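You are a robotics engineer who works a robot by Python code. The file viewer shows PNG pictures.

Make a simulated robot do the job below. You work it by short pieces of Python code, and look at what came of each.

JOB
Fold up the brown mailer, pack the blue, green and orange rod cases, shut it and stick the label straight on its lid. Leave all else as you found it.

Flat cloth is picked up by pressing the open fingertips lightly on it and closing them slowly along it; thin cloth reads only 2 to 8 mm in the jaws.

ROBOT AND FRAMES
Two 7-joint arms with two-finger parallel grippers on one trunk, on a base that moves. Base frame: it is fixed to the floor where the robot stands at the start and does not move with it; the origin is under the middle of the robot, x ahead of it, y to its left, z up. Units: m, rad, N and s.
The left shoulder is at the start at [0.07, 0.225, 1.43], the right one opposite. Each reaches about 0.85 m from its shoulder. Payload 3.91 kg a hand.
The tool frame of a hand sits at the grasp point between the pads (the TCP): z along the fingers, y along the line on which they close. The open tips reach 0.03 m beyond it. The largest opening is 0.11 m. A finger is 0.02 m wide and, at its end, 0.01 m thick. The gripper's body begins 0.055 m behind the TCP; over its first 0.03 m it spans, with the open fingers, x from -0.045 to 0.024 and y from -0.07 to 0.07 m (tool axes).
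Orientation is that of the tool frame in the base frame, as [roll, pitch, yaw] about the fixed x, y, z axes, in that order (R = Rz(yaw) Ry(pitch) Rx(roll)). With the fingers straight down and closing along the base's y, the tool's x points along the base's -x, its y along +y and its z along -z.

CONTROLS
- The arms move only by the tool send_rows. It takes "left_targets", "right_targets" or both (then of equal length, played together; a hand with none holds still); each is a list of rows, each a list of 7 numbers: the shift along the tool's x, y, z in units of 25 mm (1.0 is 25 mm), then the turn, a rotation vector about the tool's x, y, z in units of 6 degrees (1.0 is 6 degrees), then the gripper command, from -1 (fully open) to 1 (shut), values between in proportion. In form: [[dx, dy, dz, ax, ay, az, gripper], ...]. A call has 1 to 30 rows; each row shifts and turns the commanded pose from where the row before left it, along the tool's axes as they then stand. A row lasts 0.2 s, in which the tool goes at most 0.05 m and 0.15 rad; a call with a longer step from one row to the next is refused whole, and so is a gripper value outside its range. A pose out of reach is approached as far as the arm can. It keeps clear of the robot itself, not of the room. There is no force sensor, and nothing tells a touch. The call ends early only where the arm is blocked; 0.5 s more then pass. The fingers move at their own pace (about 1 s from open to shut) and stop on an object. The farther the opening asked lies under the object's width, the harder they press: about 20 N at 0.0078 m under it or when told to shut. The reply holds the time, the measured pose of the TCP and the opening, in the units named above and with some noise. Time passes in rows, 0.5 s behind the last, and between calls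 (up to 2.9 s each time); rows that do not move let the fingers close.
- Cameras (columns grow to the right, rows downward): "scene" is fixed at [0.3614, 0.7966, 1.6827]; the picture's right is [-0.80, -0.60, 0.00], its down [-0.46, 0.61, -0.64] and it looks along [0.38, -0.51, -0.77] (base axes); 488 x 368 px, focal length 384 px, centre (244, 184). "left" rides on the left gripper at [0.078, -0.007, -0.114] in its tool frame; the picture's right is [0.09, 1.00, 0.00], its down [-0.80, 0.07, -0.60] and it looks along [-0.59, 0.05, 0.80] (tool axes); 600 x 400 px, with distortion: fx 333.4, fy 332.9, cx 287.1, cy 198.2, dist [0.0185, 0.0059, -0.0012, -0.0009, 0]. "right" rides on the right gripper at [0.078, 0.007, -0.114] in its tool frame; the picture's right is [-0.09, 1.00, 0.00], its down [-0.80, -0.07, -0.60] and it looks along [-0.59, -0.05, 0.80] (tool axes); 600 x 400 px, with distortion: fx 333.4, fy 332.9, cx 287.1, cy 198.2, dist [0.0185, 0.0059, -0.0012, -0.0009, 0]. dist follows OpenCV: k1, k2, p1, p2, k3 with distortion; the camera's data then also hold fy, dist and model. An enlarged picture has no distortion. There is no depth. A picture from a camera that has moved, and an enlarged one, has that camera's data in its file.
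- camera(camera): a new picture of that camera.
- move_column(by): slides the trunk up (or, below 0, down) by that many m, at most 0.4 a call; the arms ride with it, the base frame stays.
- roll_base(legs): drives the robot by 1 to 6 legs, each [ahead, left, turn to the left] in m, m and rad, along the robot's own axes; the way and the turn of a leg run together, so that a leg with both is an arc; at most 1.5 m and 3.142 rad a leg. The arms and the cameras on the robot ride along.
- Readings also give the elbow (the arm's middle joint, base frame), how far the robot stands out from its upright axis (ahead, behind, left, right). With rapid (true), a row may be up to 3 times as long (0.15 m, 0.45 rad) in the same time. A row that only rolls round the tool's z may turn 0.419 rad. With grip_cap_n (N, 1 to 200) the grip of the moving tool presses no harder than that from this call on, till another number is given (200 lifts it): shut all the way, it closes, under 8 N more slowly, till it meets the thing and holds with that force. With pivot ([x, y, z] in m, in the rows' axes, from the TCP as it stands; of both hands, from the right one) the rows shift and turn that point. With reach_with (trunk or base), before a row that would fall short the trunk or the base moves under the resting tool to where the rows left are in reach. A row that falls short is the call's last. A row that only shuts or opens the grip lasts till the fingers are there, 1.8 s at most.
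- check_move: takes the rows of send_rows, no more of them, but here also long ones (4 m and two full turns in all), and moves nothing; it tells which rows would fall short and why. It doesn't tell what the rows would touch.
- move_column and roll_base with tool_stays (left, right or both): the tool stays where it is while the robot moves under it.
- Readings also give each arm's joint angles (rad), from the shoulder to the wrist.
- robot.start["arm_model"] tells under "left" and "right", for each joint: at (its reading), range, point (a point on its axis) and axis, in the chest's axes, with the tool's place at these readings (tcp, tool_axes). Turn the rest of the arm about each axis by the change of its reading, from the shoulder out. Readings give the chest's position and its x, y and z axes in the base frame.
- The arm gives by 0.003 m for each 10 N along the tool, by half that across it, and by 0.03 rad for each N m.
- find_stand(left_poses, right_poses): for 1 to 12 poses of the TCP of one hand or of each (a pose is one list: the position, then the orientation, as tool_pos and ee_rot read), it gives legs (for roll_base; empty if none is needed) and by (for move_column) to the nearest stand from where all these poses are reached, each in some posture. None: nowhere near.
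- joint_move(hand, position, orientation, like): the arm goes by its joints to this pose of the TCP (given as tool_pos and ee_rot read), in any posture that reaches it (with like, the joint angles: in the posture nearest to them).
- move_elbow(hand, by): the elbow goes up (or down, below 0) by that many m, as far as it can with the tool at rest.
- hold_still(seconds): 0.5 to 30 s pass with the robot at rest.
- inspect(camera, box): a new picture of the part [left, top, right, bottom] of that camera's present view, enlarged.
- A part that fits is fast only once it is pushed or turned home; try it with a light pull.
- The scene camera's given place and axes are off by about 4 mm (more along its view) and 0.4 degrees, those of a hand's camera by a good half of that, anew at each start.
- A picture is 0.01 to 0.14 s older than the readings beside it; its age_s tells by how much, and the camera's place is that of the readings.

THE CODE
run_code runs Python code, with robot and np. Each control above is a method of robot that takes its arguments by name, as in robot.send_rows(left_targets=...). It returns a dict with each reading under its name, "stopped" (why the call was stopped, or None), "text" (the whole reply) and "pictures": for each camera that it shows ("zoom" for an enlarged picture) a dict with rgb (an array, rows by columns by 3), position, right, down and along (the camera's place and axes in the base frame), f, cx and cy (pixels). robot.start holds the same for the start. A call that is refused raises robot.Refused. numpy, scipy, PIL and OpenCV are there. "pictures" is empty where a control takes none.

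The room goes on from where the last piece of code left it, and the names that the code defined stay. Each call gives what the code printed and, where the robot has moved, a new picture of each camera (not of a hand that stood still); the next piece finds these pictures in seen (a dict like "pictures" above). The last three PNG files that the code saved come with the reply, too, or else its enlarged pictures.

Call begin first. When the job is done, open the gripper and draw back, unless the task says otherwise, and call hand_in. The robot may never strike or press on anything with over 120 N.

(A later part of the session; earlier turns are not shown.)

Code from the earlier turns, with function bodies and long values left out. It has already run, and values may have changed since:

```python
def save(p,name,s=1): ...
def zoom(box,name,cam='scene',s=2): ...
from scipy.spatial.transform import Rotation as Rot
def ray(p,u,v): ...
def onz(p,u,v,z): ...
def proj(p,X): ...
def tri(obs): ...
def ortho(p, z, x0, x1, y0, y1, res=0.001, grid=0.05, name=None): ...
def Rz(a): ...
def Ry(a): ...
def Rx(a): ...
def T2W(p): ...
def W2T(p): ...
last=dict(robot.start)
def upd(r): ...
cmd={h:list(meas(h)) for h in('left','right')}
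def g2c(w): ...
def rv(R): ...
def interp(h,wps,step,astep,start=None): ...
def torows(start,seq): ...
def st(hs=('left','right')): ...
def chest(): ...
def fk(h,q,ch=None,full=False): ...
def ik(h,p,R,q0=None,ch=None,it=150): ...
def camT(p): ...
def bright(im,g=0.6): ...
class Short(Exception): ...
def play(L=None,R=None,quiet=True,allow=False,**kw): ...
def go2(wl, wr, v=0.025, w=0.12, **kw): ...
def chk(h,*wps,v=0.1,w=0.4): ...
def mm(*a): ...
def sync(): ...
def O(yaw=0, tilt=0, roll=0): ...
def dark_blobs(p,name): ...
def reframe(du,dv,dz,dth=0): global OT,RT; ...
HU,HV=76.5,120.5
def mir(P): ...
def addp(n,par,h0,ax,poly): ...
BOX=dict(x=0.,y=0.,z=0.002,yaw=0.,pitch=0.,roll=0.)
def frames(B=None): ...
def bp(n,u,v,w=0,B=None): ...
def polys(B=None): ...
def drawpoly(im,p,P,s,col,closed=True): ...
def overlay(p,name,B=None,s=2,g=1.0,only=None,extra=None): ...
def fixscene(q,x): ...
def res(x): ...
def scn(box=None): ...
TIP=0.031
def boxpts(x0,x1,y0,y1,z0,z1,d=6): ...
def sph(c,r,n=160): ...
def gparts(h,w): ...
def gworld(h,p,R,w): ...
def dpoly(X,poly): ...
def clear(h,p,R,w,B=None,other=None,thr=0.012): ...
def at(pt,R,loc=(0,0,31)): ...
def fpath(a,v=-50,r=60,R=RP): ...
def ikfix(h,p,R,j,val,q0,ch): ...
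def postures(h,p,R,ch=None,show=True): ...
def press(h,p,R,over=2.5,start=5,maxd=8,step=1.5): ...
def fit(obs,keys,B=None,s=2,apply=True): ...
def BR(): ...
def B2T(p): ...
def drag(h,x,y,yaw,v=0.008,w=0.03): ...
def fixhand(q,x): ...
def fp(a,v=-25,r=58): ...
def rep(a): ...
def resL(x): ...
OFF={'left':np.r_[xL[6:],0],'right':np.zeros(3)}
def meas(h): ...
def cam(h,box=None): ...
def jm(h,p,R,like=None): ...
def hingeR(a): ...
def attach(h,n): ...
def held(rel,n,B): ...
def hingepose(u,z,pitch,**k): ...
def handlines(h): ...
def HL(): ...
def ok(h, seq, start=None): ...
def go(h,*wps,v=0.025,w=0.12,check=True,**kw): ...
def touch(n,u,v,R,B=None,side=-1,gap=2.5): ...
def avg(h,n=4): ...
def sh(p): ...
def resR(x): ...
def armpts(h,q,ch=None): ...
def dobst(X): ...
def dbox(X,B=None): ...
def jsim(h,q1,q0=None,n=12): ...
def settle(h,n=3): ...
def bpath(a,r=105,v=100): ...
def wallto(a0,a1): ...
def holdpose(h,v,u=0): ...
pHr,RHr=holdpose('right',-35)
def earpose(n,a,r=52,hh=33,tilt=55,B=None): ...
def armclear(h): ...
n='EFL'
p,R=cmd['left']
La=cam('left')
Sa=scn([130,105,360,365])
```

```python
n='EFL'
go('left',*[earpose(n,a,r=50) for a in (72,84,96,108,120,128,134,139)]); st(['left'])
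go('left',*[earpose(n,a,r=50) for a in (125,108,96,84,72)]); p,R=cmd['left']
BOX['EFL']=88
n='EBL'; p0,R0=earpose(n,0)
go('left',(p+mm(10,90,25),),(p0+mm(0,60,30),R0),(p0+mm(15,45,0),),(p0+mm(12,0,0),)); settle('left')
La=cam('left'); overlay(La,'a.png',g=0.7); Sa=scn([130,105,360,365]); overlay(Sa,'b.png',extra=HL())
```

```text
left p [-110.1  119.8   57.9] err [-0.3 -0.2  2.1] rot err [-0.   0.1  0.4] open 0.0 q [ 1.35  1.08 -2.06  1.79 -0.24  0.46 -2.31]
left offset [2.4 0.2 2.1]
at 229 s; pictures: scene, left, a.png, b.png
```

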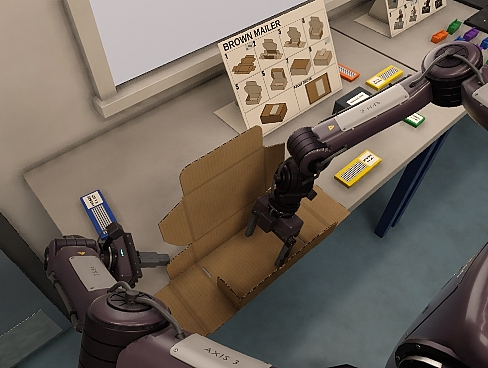

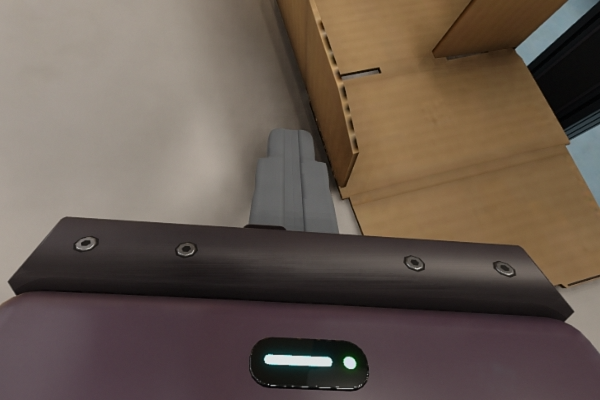

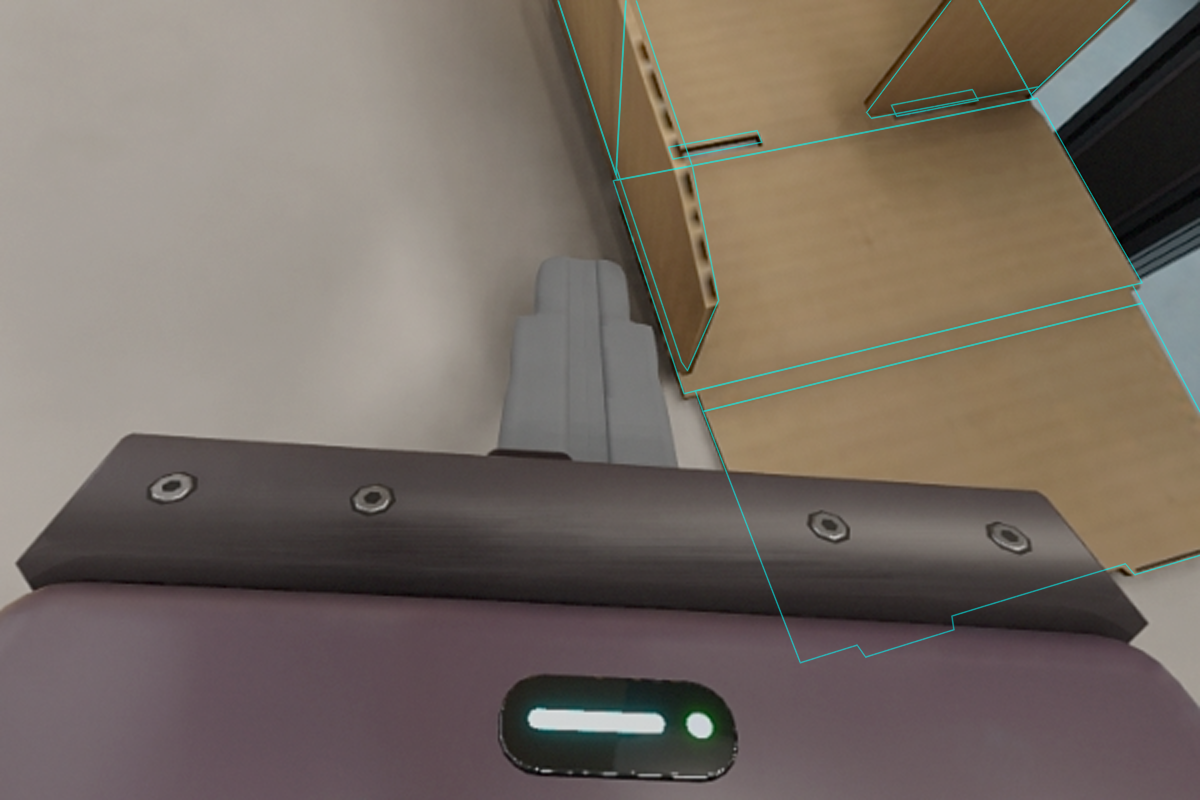

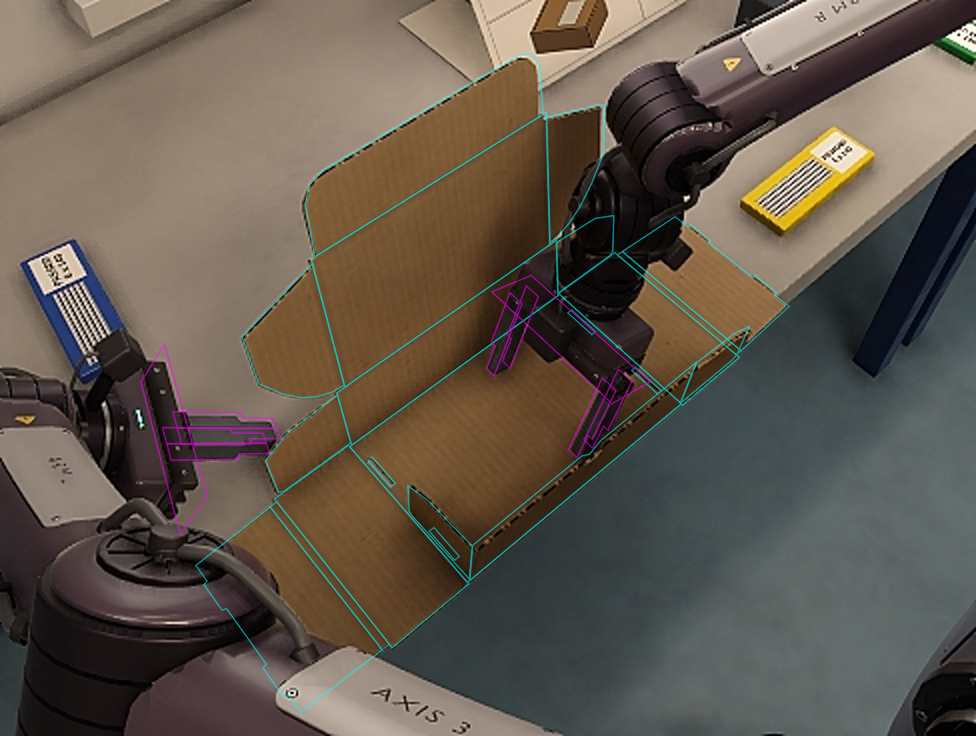

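```python
n='EBL'
go('left',*[earpose(n,a,r=np.interp(a,[60,110],[53,50])) for a in list(range(0,130,7))+[132,137]]); st(['left'])
overlay(cam('left'),'a.png',dict(BOX,EBL=135),g=0.7)
go('left',*[earpose(n,a,r=50) for a in (125,108,96,84,72)]); p,R=cmd['left']; go('left',(p+mm(-25,40,25),))
BOX['EBL']=88
La=cam('left'); overlay(La,'b.png',g=0.7); Sa=scn([130,105,360,365]); overlay(Sa,'c.png')
```

```text
left p [-43.3 120.1  58.5] err [-2.4  0.3  0.9] rot err [0.4 0.1 0.3] open 0.0 q [ 1.23  1.01 -1.85  1.65 -0.28  0.4  -2.22]
at 237 s; pictures: scene, left, a.png, b.png, c.png
```

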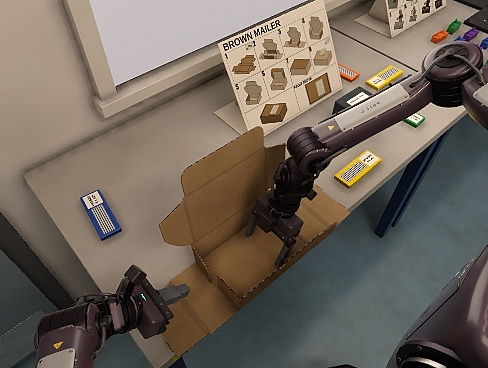

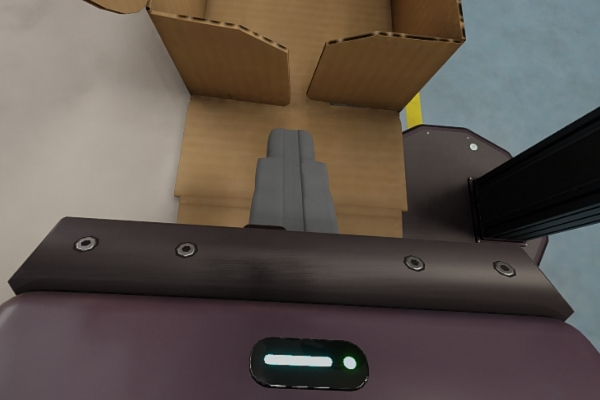

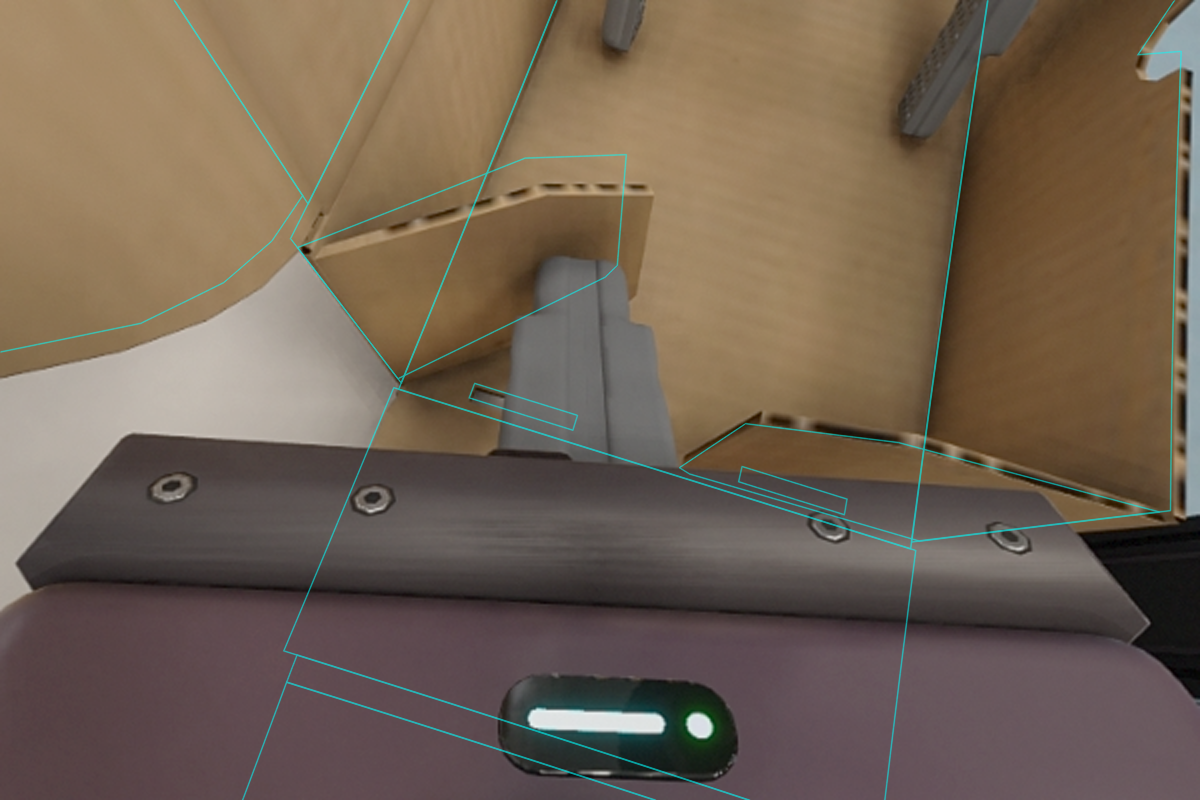

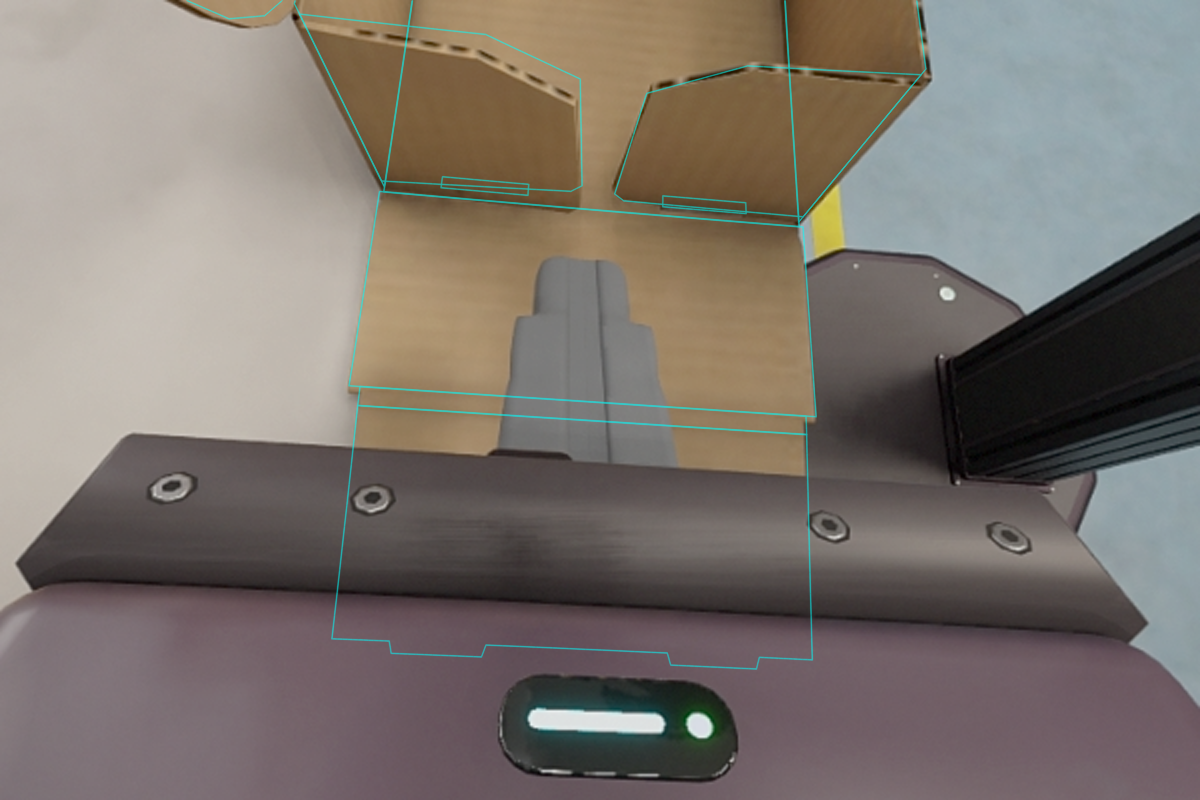

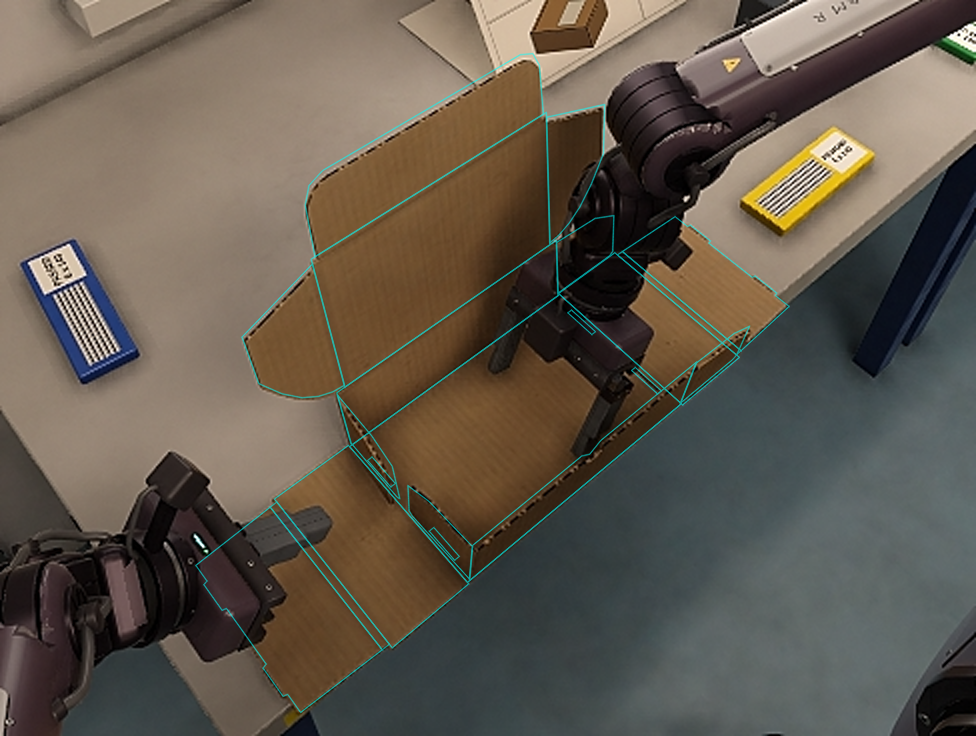

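```python
n='EBL'
go('left',*[earpose(n,a,r=50) for a in (72,84,96,108,120,130,138,145)]); st(['left'])
go('left',*[earpose(n,a,r=50) for a in (125,108,96,84,72)]); p,R=cmd['left']; go('left',(p+mm(-25,40,25),))
BOX.update(F=85,B=85)
La=cam('left'); overlay(La,'b.png',g=0.7)
FP=np.vstack([boxpts(-10,10,-10,10,3,31,2),boxpts(-10,10,-15,15,-55,3,2)])
def liftpose(sd,a,B=None):
    s=1 if sd=='L' else -1; B=dict(B or BOX,**{'S'+sd:a}); Rp,t=frames(B)['S'+sd]
    k=np.clip((a-25)/(85-25),0,1)
    Ra=O(-15*s,50,0); Rb=O(-90*s,78,-90*s)
    R=BR()@Ra@Rot.from_rotvec(rv(Ra.T@Rb)*k).as_matrix()
    u=np.interp(a,[0,20,45,85],[-73,-72,-60,0]); r=np.interp(a,[0,60,90],[60,58,50])
    p=at(Rp@mm(u,s*(HV+r),0)+t,R)
    Y=(FP@R.T+p-t)@Rp; m=(Y[:,0]>-0.078)&(s*Y[:,1]>0.1205)
    return p-Rp[:,2]*(Y[m,2].max()+0.0025),R
def rollpose(sd,phi,B=None,z1=42,r=55,u=0,S=90,fM=0.52):
    s=1 if sd=='L' else -1; B=dict(B or BOX,**{'S'+sd:S,'M'+sd:phi*fM,'I'+sd:phi*(1-fM)})
    P1=bp('S'+sd,u,s*(HV+z1),-2.5,B); P2=bp('I'+sd,u,s*(201+r),-2.5,B); nI=-frames(B)['I'+sd][0][:,2]
    Q=P2
    for it in range(5):
        d=Q-P1; w=np.linalg.norm(d); d=d/w
        x=BR()@np.array([-1.,0,0]); y=-d*s; z=np.cross(x,y)
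        Q=P2+nI*max(0,-(d@nI))*0.010
    R=np.stack([x,y,z],1); return (P1+Q)/2-z*TIP,R,w,B
for a in(0,10,25,45,65,85,90):
    p,R=liftpose('L',a); print(a,np.round(p*1000),np.round(R[:,2],2),clear('left',p,R,0,dict(BOX,SL=a),(pHr,RHr,0.095)))
for phi in(15,30,60,90,120,140):
    p,R,w,B=rollpose('L',phi); print(phi,np.round(p*1000),np.round(R[:,2],2),round(w*1000),clear('left',p,R,w,B,(pHr,RHr,0.095)))
for phi in(20,140):
    p,R,w,B=rollpose('L',phi); postures('left',p,R); print()
postures('left',*liftpose('L',0));
```

```text
left p [-38.4 113.7  56. ] err [-1.4 -0.7 -1.2] rot err [0.2 0.2 0. ] open 0.0 q [ 1.2   0.99 -1.82  1.63 -0.29  0.4  -2.22]
0 [-168.  192.    1.] [ 0.74 -0.2  -0.64] {'f/SL': 2.1, 'f/ML': 4.7, 'f/IL': 9.8}
10 [-167.  194.   13.] [ 0.74 -0.2  -0.64] {'f/SL': 1.8, 'f/ML': 3.9, 'f/IL': 7.1}
25 [-165.  195.   27.] [ 0.74 -0.2  -0.64] {'f/SL': 2.1, 'f/ML': 6.6, 'f/IL': 7.9}
45 [-147.  201.   48.] [ 0.49 -0.54 -0.68] {'f/SL': 8.9, 'f/ML': 4.4, 'f/IL': 3.1, 'body/IL': 1.1}
65 [-109.  185.   65.] [ 0.23 -0.82 -0.53] {'f/SL': 2.5, 'f/ML': 7.2, 'f/IL': 10.7, 'body/IL': 5.3}
85 [-72. 166.  60.] [-0.   -0.98 -0.21] {'f/SL': 2.5, 'f/EFL': 7.3, 'f/EBL': 7.3, 'body/table': 2.6}
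90 [-72. 160.  59.] [-0.   -0.98 -0.21] {'f/SL': 2.5, 'f/EFL': 2.0, 'f/EBL': 2.0, 'body/table': 1.9}
15 [-72. 151.  96.] [-0.   -0.99 -0.16] 93 {'f/SL': 2.5, 'f/EFL': 2.1, 'f/EBL': 2.1, 'f/IL': 2.5}
30 [-72. 143.  98.] [-0.   -0.95 -0.32] 92 {'f/SL': 2.5, 'f/EFL': 2.1, 'f/EBL': 2.1, 'f/IL': 2.5}
60 [-72. 126.  97.] [-0.   -0.79 -0.61] 85 {'f/SL': 2.5, 'f/EFL': 2.1, 'f/EBL': 2.1, 'f/IL': 2.5}
90 [-72. 113.  90.] [-0.   -0.53 -0.85] 73 {'f/SL': 2.5, 'f/EFL': 2.1, 'f/EBL': 2.1, 'f/IL': 2.5}
120 [-72. 105.  80.] [-0.   -0.17 -0.99] 58 {'f/SL': 2.5, 'f/ML': 7.9, 'f/EFL': 2.1, 'f/EBL': 2.1, 'f/IL': 2.5}
140 [-72. 101.  72.] [ 0.    0.14 -0.99] 46 {'f/SL': 0.2, 'f/ML': 0.9, 'f/IL': 2.5, 'f/EFL': 0.2, 'f/EBL': 0.2}
[ 0.46  0.7  -0.47  1.23 -1.41  0.59  1.58] elbow [-354.  404.  236.] j5 [-73. 386. 192.]
[ 0.68  0.95 -1.05  1.39 -0.84  0.9   1.93] elbow [-347.  452.  299.] j5 [-92. 368. 202.]

[ 0.22 -0.05 -0.29  1.71 -0.29 -1.99  0.57] elbow [-390.  197.  152.] j5 [-129.  115.  235.]

[-0.66 -0.3   0.29  2.11 -0.56 -0.58 -0.18] elbow [-638.  136.  201.] j5 [-382.  241.  132.]
[-0.71 -0.05  0.14  2.12 -0.39 -0.53 -0.01] elbow [-655.  207.  200.] j5 [-380.  248.  135.]
[-0.72  0.2   0.01  2.13 -0.23 -0.5   0.15] elbow [-654.  279.  206.] j5 [-378.  253.  138.]
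[-0.7   0.45 -0.13  2.13 -0.06 -0.48  0.31] elbow [-635.  347.  220.] j5 [-376.  258.  140.]
[-0.64  0.7  -0.3   2.13  0.12 -0.49  0.47] elbow [-598.  408.  241.] j5 [-373.  263.  141.]
[-0.48  0.95 -0.56  2.13  0.3  -0.51  0.65] elbow [-543.  457.  269.] j5 [-369.  268.  142.]
[ 0.24  1.2  -1.42  2.11  0.56 -0.59  0.91] elbow [-441.  491.  317.] j5 [-362.  278.  144.]
at 242 s; pictures: scene, b.png
```

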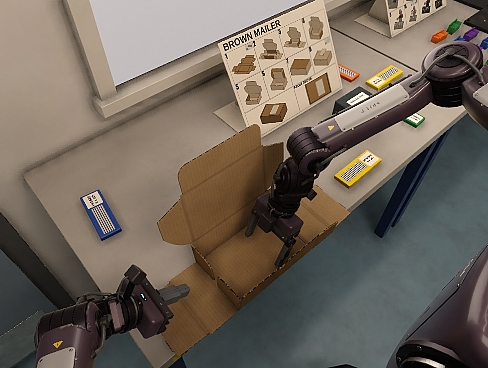

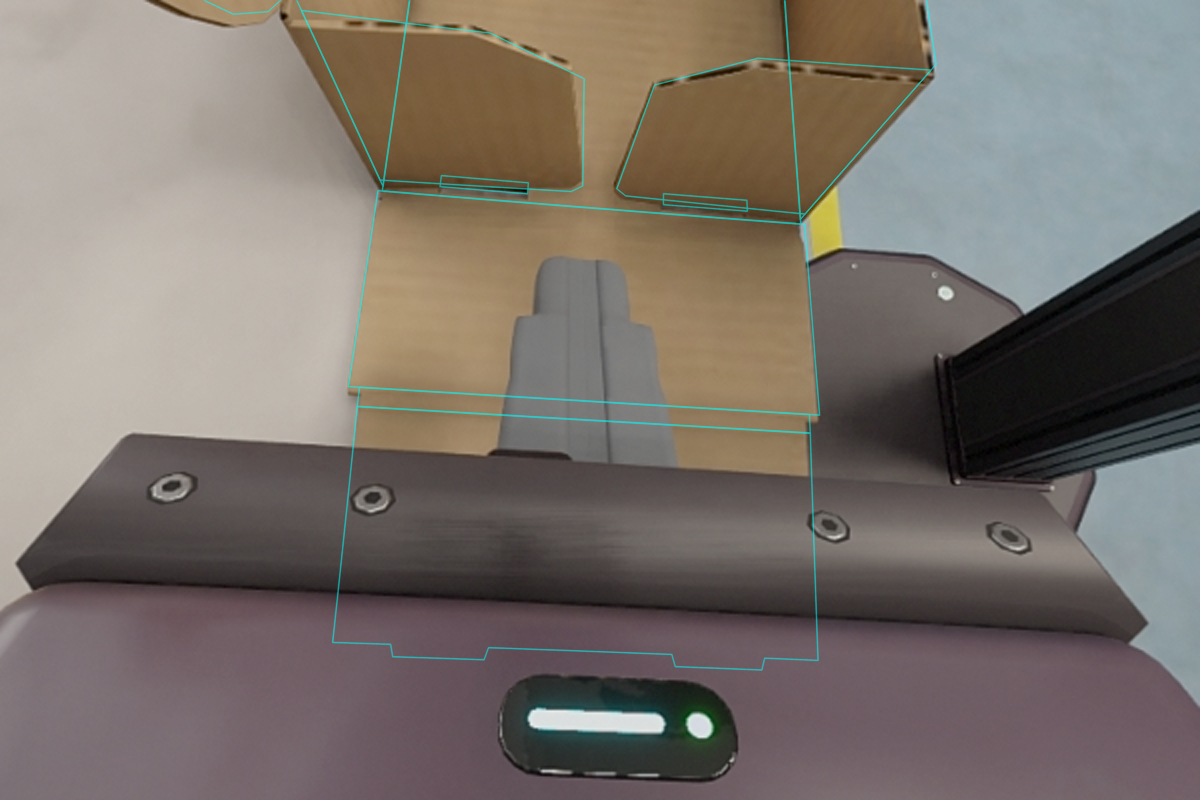

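```python
BOX.update(EBL=90,EFL=89,B=83,lid=2)
LEAN=Ry(np.radians(-12))
def liftpose(sd,a,B=None):
    s=1 if sd=='L' else -1; B=dict(B or BOX,**{'S'+sd:a}); Rp,t=frames(B)['S'+sd]
    k=np.clip((a-25)/(88-25),0,1)
    Ra=O(-20*s,50,180); Rb=LEAN@O(-90*s,74,90*s)
    R=BR()@Ra@Rot.from_rotvec(rv(Ra.T@Rb)*k).as_matrix()
    u=np.interp(a,[0,20,50,85],[-73,-72,-62,-5]); r=np.interp(a,[0,60,90],[60,58,52])
    p=at(Rp@mm(u,s*(HV+r),0)+t,R)
    Y=(FP@R.T+p-t)@Rp; m=(Y[:,0]>-0.078)&(s*Y[:,1]>0.1205)
    return p-Rp[:,2]*(Y[m,2].max()+0.0025),R
def rollpose(sd,phi,B=None,z1=42,r=55,u=0,S=90,fM=0.52):
    s=1 if sd=='L' else -1; B=dict(B or BOX,**{'S'+sd:S,'M'+sd:phi*fM,'I'+sd:phi*(1-fM)})
    P1=bp('S'+sd,u,s*(HV+z1),-2.5,B); P2=bp('I'+sd,u,s*(201+r),-2.5,B); nI=-frames(B)['I'+sd][0][:,2]
    Q=P2
    for it in range(5):
        d=Q-P1; w=np.linalg.norm(d); d=d/w
        x=BR()@np.array([1.,0,0]); y=d*s; z=np.cross(x,y)
        Q=P2+nI*max(0,-(d@nI))*0.010
    R=np.stack([x,y,z],1)
    R=R@Ry(np.radians(12*np.clip(phi/70,0,1)))
    return (P1+Q)/2-R[:,2]*TIP,R,w,B
def liftpose(sd,a,B=None):
    s=1 if sd=='L' else -1; B=dict(B or BOX,**{'S'+sd:a}); Rp,t=frames(B)['S'+sd]
    k=np.clip((a-25)/(88-25),0,1)
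    Ra=O(-20*s,50,180); Rb=O(-90*s,72,90*s)
    R=BR()@Ra@Rot.from_rotvec(rv(Ra.T@Rb)*k).as_matrix()
    u=np.interp(a,[0,20,50,85],[-73,-72,-62,-3]); r=np.interp(a,[0,60,90],[60,58,52])
    p=at(Rp@mm(u,s*(HV+r),0)+t,R)
    Y=(FP@R.T+p-t)@Rp; m=(Y[:,0]>-0.078)&(s*Y[:,1]>0.1205)
    return p-Rp[:,2]*(Y[m,2].max()+0.0025),R
for a in(0,10,25,35,45,55,65,75,85,90):
    p,R=liftpose('L',a); print(a,np.round(p*1000),np.round(R[:,2],2),clear('left',p,R,0,dict(BOX,SL=a),(pHr,RHr,0.095)))
for phi in(15,30,60,90,120,135):
    p,R,w,B=rollpose('L',phi); print(phi,np.round(p*1000),np.round(R[:,2],2),round(w*1000),clear('left',p,R,w,B,(pHr,RHr,0.095),thr=0.02))
p0,R0=liftpose('L',0)
wp=[(mm(-170,230,110),O(-50,52,180)),(p0+mm(-45,15,50),R0),(p0+mm(-25,0,-3),)]+[liftpose('L',a) for a in range(0,91,10)]+[rollpose('L',f)[:2] for f in range(15,136,15)]
print(ok('left',interp('left',wp,0.025,0.12)))
```

```text
0 [-167.  194.   -1.] [ 0.72 -0.26 -0.64] {'f/SL': 1.8, 'f/ML': 4.6, 'f/IL': 8.2}
10 [-167.  196.   13.] [ 0.72 -0.26 -0.64] {'f/SL': 2.1, 'f/ML': 3.8, 'f/IL': 6.4}
25 [-165.  196.   28.] [ 0.72 -0.26 -0.64] {'f/SL': 2.0, 'f/ML': 6.0, 'f/IL': 7.0}
35 [-158.  199.   39.] [ 0.61 -0.4  -0.69] {'f/SL': 1.7, 'f/ML': 4.5, 'f/IL': 6.2}
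45 [-151.  200.   48.] [ 0.49 -0.53 -0.7 ] {'f/SL': 8.1, 'f/ML': 3.5, 'f/IL': 3.2}
55 [-137.  192.   62.] [ 0.36 -0.66 -0.66] {'f/SL': 2.8, 'f/ML': 4.8, 'f/IL': 2.5, 'body/IL': 1.8}
65 [-116.  185.   67.] [ 0.24 -0.77 -0.59] {'f/SL': 2.5, 'f/ML': 6.9, 'f/IL': 9.8, 'body/IL': 2.6}
75 [-96. 176.  68.] [ 0.13 -0.86 -0.49] {'f/SL': 2.5, 'f/ML': 9.0}
85 [-76. 166.  66.] [ 0.03 -0.93 -0.35] {'f/SL': 2.5, 'f/ML': 11.6, 'f/EFL': 8.6, 'f/EBL': 11.3}
90 [-75. 161.  64.] [ 0.   -0.95 -0.31] {'f/SL': 2.5, 'f/EFL': 3.3, 'f/EBL': 6.5}
15 [-73. 151.  96.] [ 0.04 -0.99 -0.16] 93 {'f/IL': 2.1, 'f/SL': 2.1, 'f/EFL': 2.8, 'f/EBL': 4.9}
30 [-75. 142.  98.] [ 0.09 -0.94 -0.32] 92 {'f/IL': 1.6, 'f/SL': 1.7, 'f/EFL': 2.4, 'f/EBL': 5.3}
60 [-78. 126.  97.] [ 0.18 -0.78 -0.6 ] 85 {'f/IL': 0.8, 'f/SL': 1.1, 'f/EFL': 1.9, 'f/EBL': 5.9}
90 [-78. 113.  90.] [ 0.21 -0.52 -0.83] 73 {'f/IL': 0.7, 'f/SL': 1.4, 'f/ML': 19.1, 'f/EFL': 2.2, 'f/EBL': 5.6}
120 [-78. 104.  79.] [ 0.21 -0.16 -0.96] 58 {'f/IL': 0.9, 'f/SL': 2.2, 'f/ML': 7.8, 'f/EFL': 2.9, 'f/EBL': 4.8}
135 [-78. 102.  73.] [ 0.21  0.06 -0.98] 49 {'f/IL': 0.9, 'f/SL': 0.6, 'f/ML': 0.7, 'f/EFL': 2.1, 'f/EBL': 4.3}
True
at 242 s; pictures: scene
```

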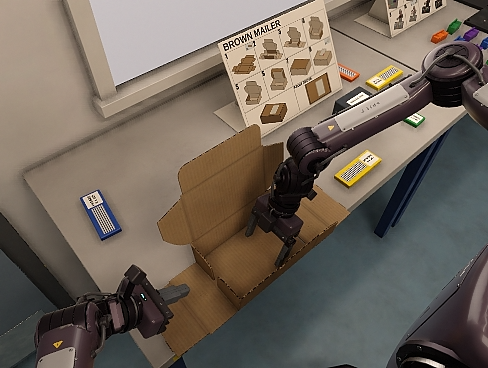

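```python
go('left',*wp[:3]); settle('left'); st()
La=cam('left'); overlay(La,'a.png',g=0.7,extra=[[mm(-129,0,0),mm(-129,330,0)]]); Sa=scn([130,105,360,365]); overlay(Sa,'b.png',extra=HL())
```

```text
left offset [-2.6 -0.4  0.3]
left p [-194.9  193.3   -3.3] err [ 0.   0.1 -0. ] rot err [ 0.4  0.3 -0.1] open 0.0 q [ 0.76  1.23 -2.1   2.13  0.72 -0.53 -2.19]
right p [-71.3 -29.6  32.9] err [0.7 1.6 6.3] rot err [ 0.1 -0.   0.2] open 0.094 q [ 1.52  0.42 -2.04  1.58 -0.76  0.09  1.15]
at 247 s; pictures: scene, left, a.png, b.png
```

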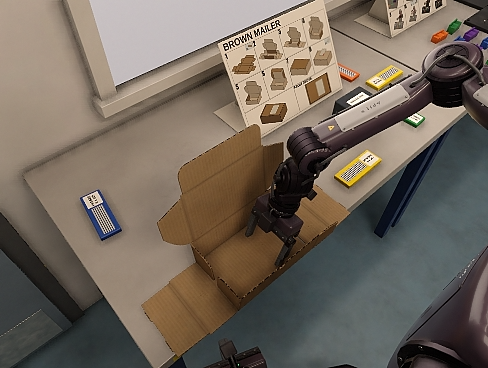

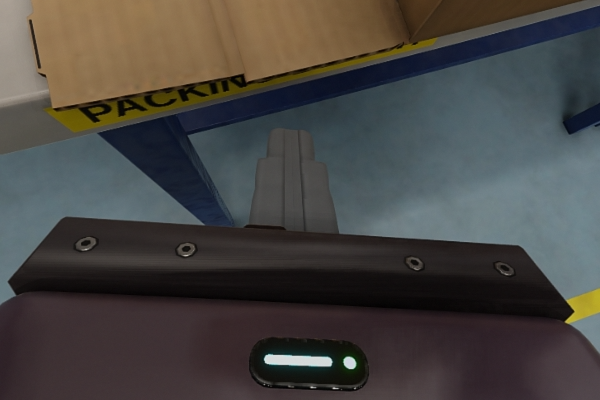

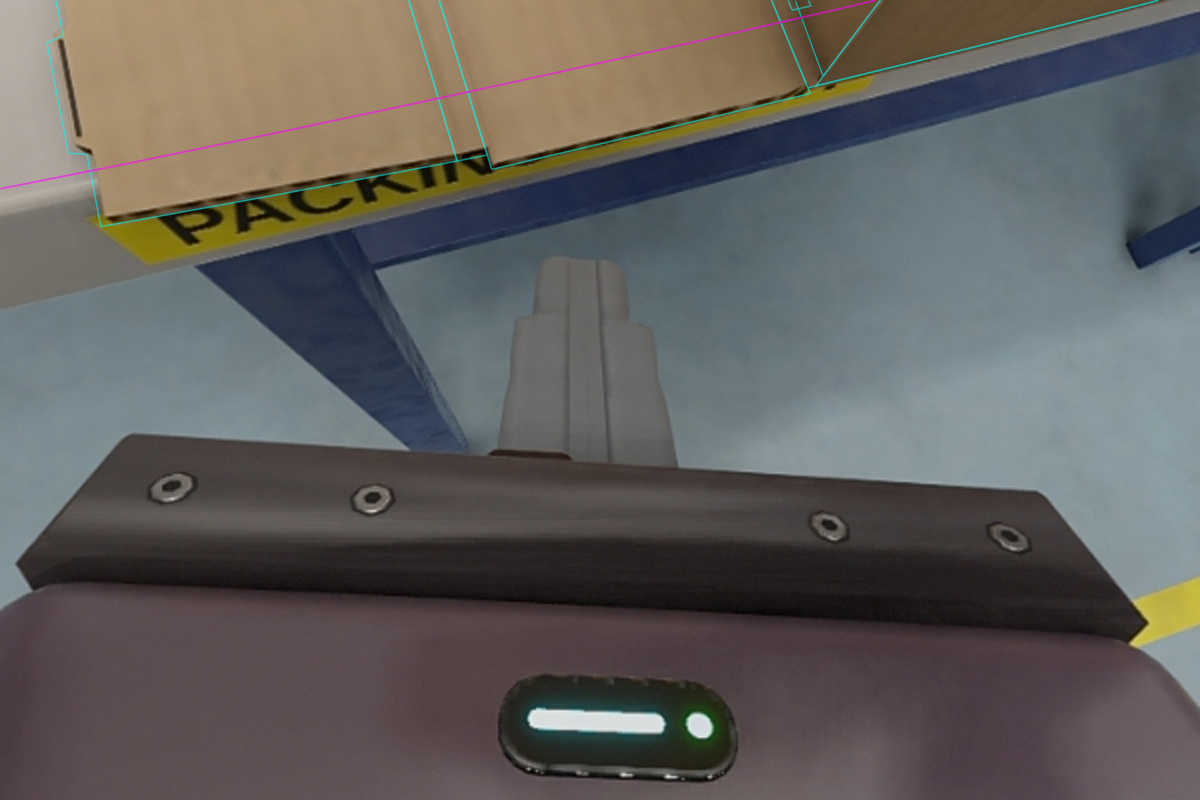

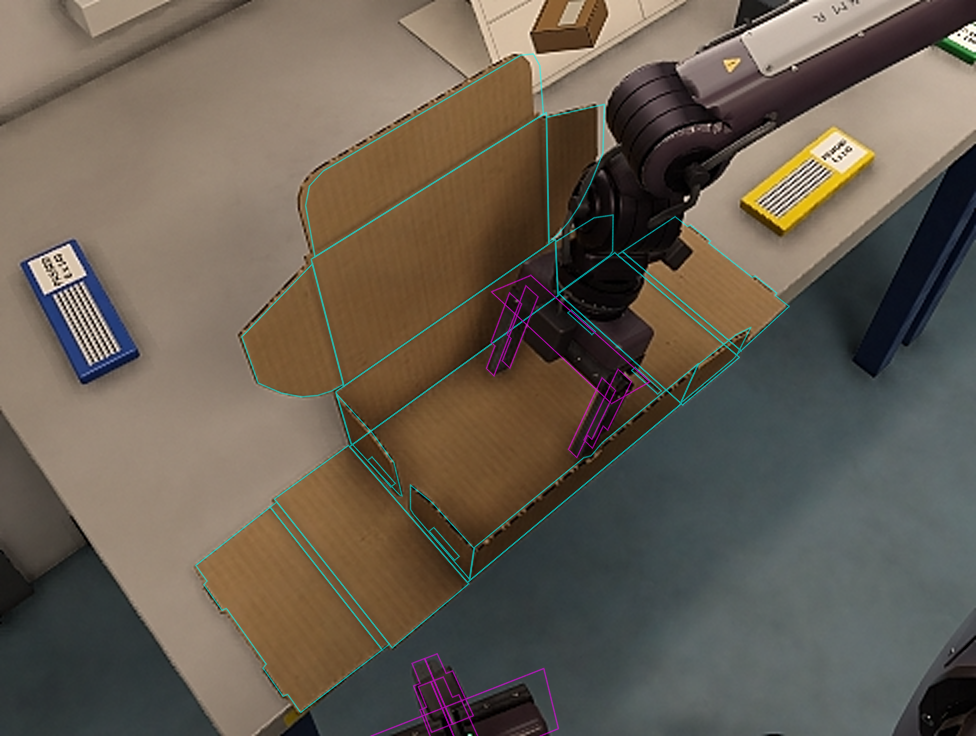

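```python
du=mm(2,0,0)
go('left',(p0+du+mm(0,0,-3),),v=0.012)
go('left',*[(liftpose('L',a)[0]+du,liftpose('L',a)[1]) for a in range(0,51,5)]); st(['left'])
overlay(scn([130,105,360,365]),'a.png',dict(BOX,SL=50),extra=HL())
go('left',*[liftpose('L',a) for a in list(range(54,88,4))+[88]]); st(['left'])
La=cam('left'); overlay(La,'b.png',dict(BOX,SL=88),g=0.7); overlay(scn([130,105,360,365]),'c.png',dict(BOX,SL=88))
```

```text
left p [-144.3  199.9   55.5] err [ 0.8  3.4 -0.2] rot err [0.1 0.4 0.2] open 0.0 q [ 1.05  1.46 -1.84  2.1  -0.17  0.   -1.43]
left p [-74.4 163.9  62.1] err [ 0.6  1.2 -2.1] rot err [-0.1  0.  -0.1] open 0.0 q [ 1.08  1.04 -1.76  1.45 -0.27  0.96 -0.88]
at 253 s; pictures: scene, right, left, a.png, b.png, c.png
```

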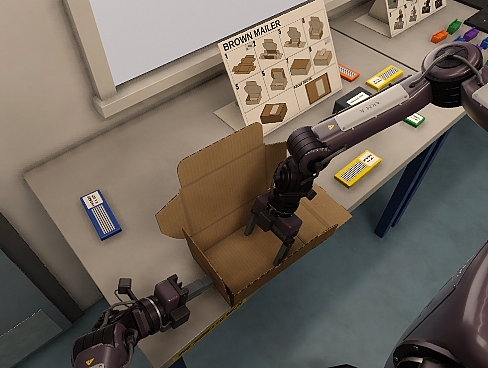

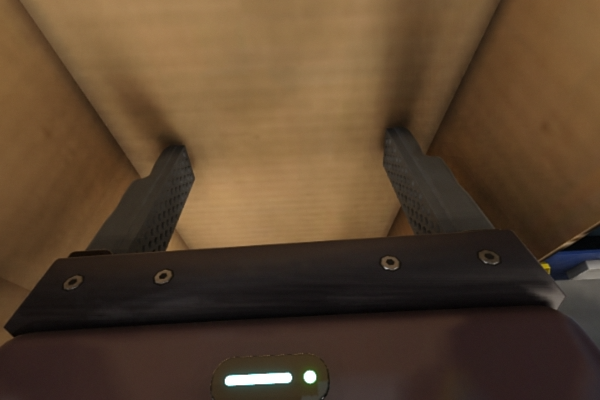

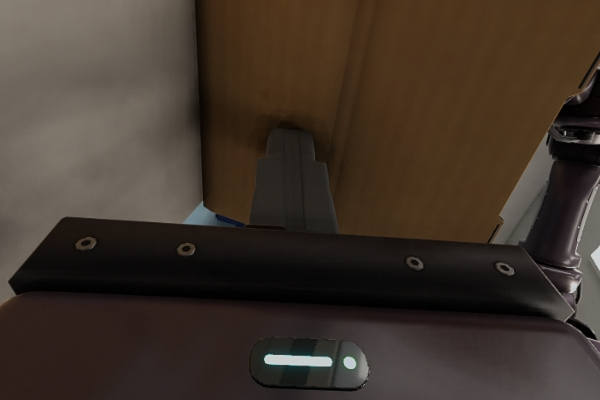

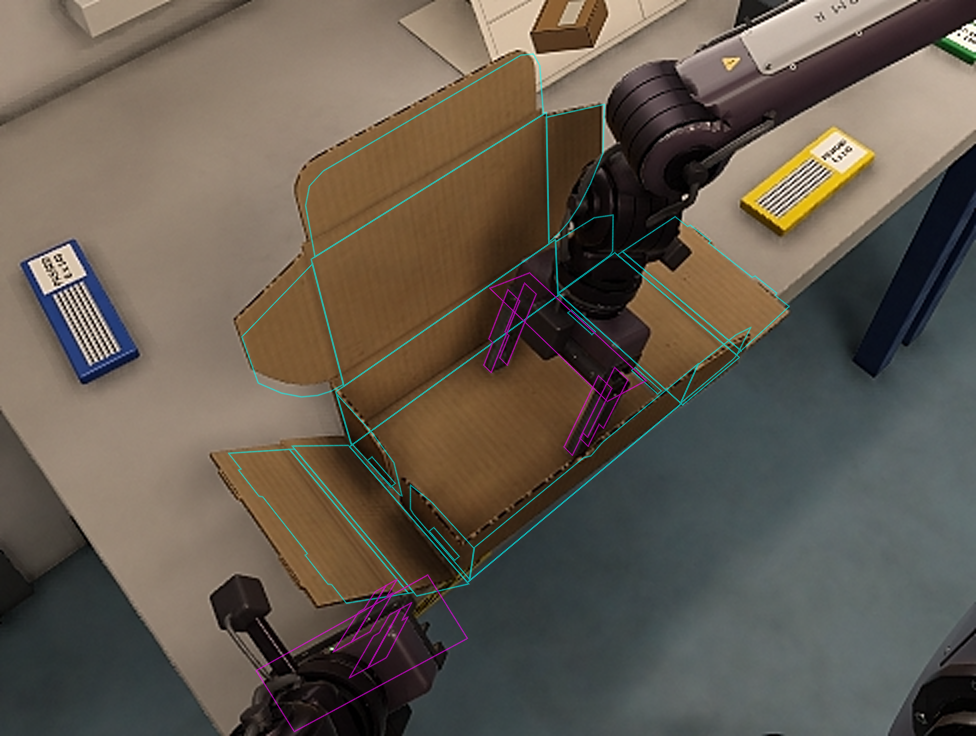

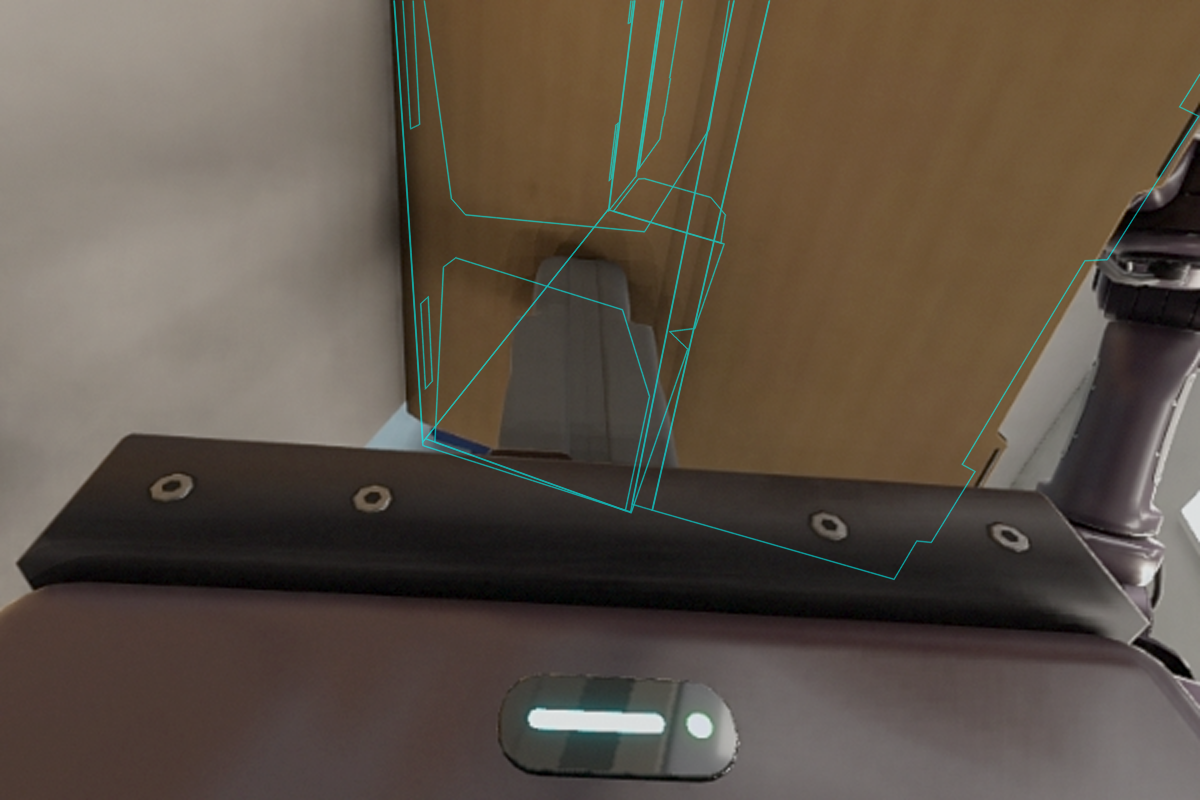

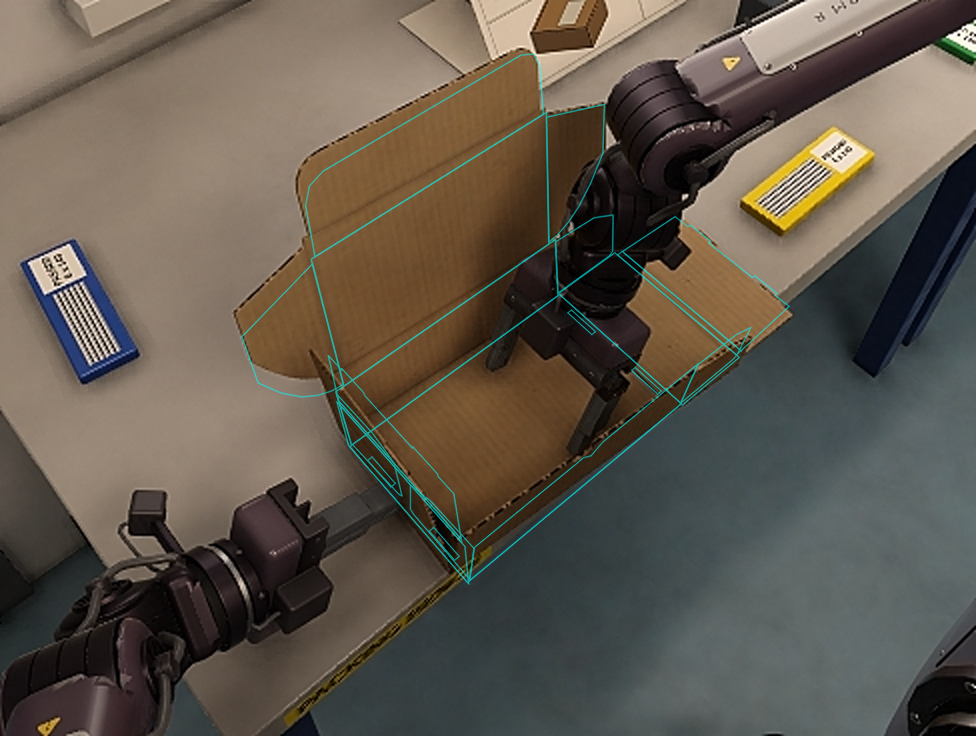

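```python
st(); Sa=scn([170,190,360,330]); save(Sa,'a.png',2); La=cam('left'); save(bright(La['rgb'],0.6),'b.png',2)
```

```text
left p [-74.4 163.9  62.1] err [ 0.6  1.2 -2.1] rot err [-0.1  0.  -0.1] open 0.0 q [ 1.08  1.04 -1.76  1.45 -0.27  0.96 -0.88]
right p [-67.4 -29.7  32.8] err [4.6 1.5 6.2] rot err [ 0.5 -0.  -0.7] open 0.0938 q [ 1.53  0.44 -2.03  1.59 -0.76  0.09  1.17]
at 253 s; pictures: a.png, b.png
```

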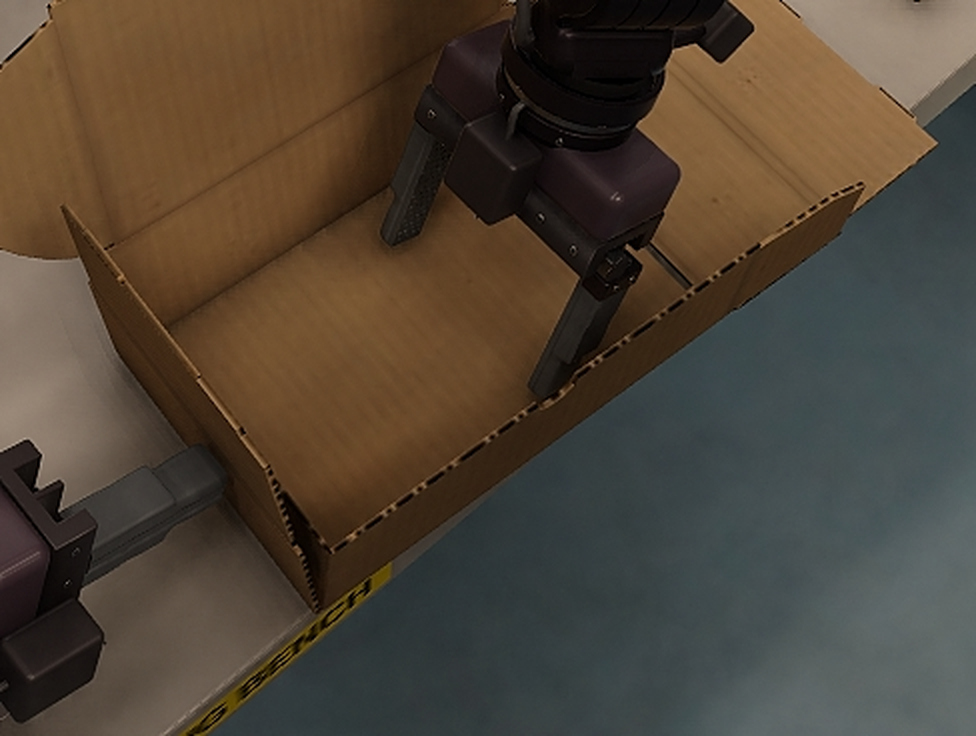

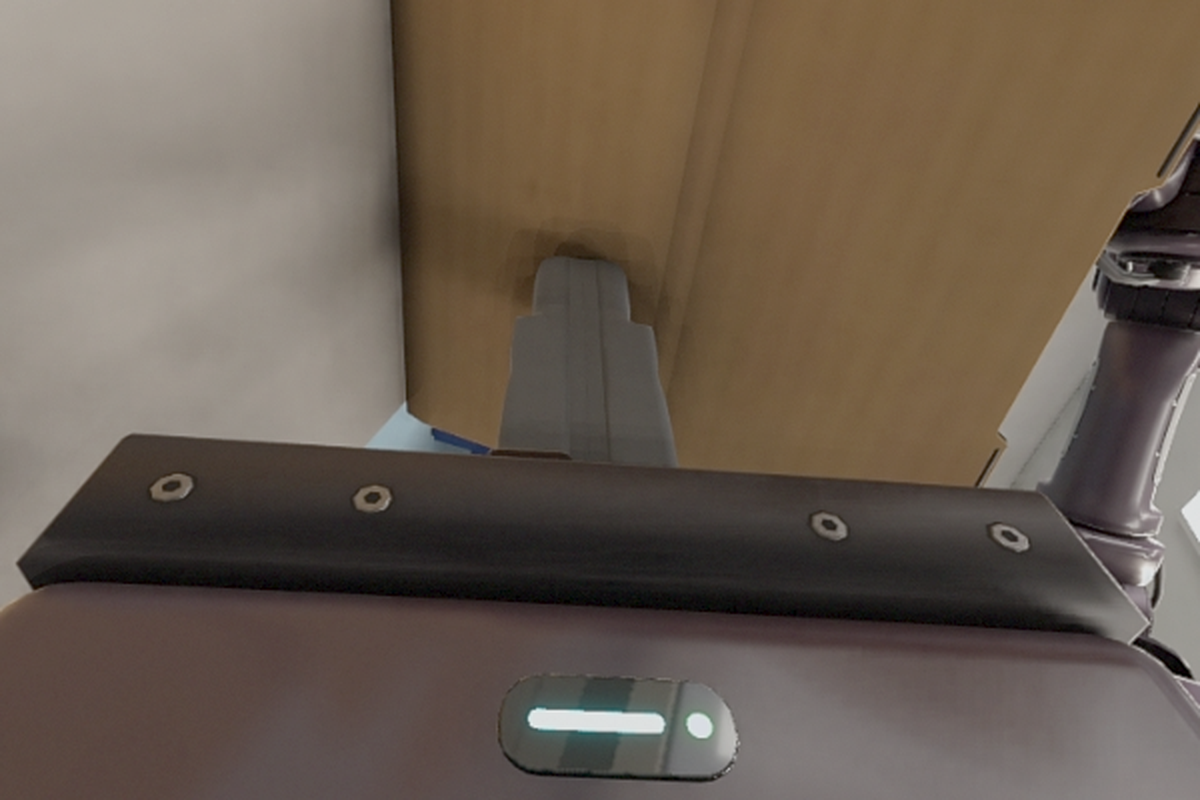

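```python
BOX['SL']=84
fit([(Sa,'IR',(-71.3,-271.7),(938,144)),(Sa,'SR',(-78,-194.5),(840,235)),(Sa,'SL',(-78,120.5),(318,610)),(Sa,'F',(-150.5,118.5),(331,551)),(Sa,'F',(-150.5,-118.5),(760,242)),(Sa,'IL',(71.3,271.7),(63,206)),(Sa,'IL',(-71.3,271.7),(283,503)),(Sa,'EFR',(-131.5,-190.3),(864,184)),(Sa,'B',(151.5,118.5),(108,247)),(La,'SL',(-78,120.5),(410,411)),(La,'IL',(-27,271.7),(1000,432))],['x','y','yaw','SL','F','B'])
overlay(Sa,'a.png');overlay(La,'b.png',g=0.6)
```

```text
{'x': -64.2, 'y': 4.9, 'yaw': -3.6, 'SL': 84.5, 'F': 82.8, 'B': 82.6} res mm [ 1.   1.7  0.6  0.4  1.2  3.3 17.7  1.5  4.5  2.6  1.8]
at 253 s; pictures: a.png, b.png
```

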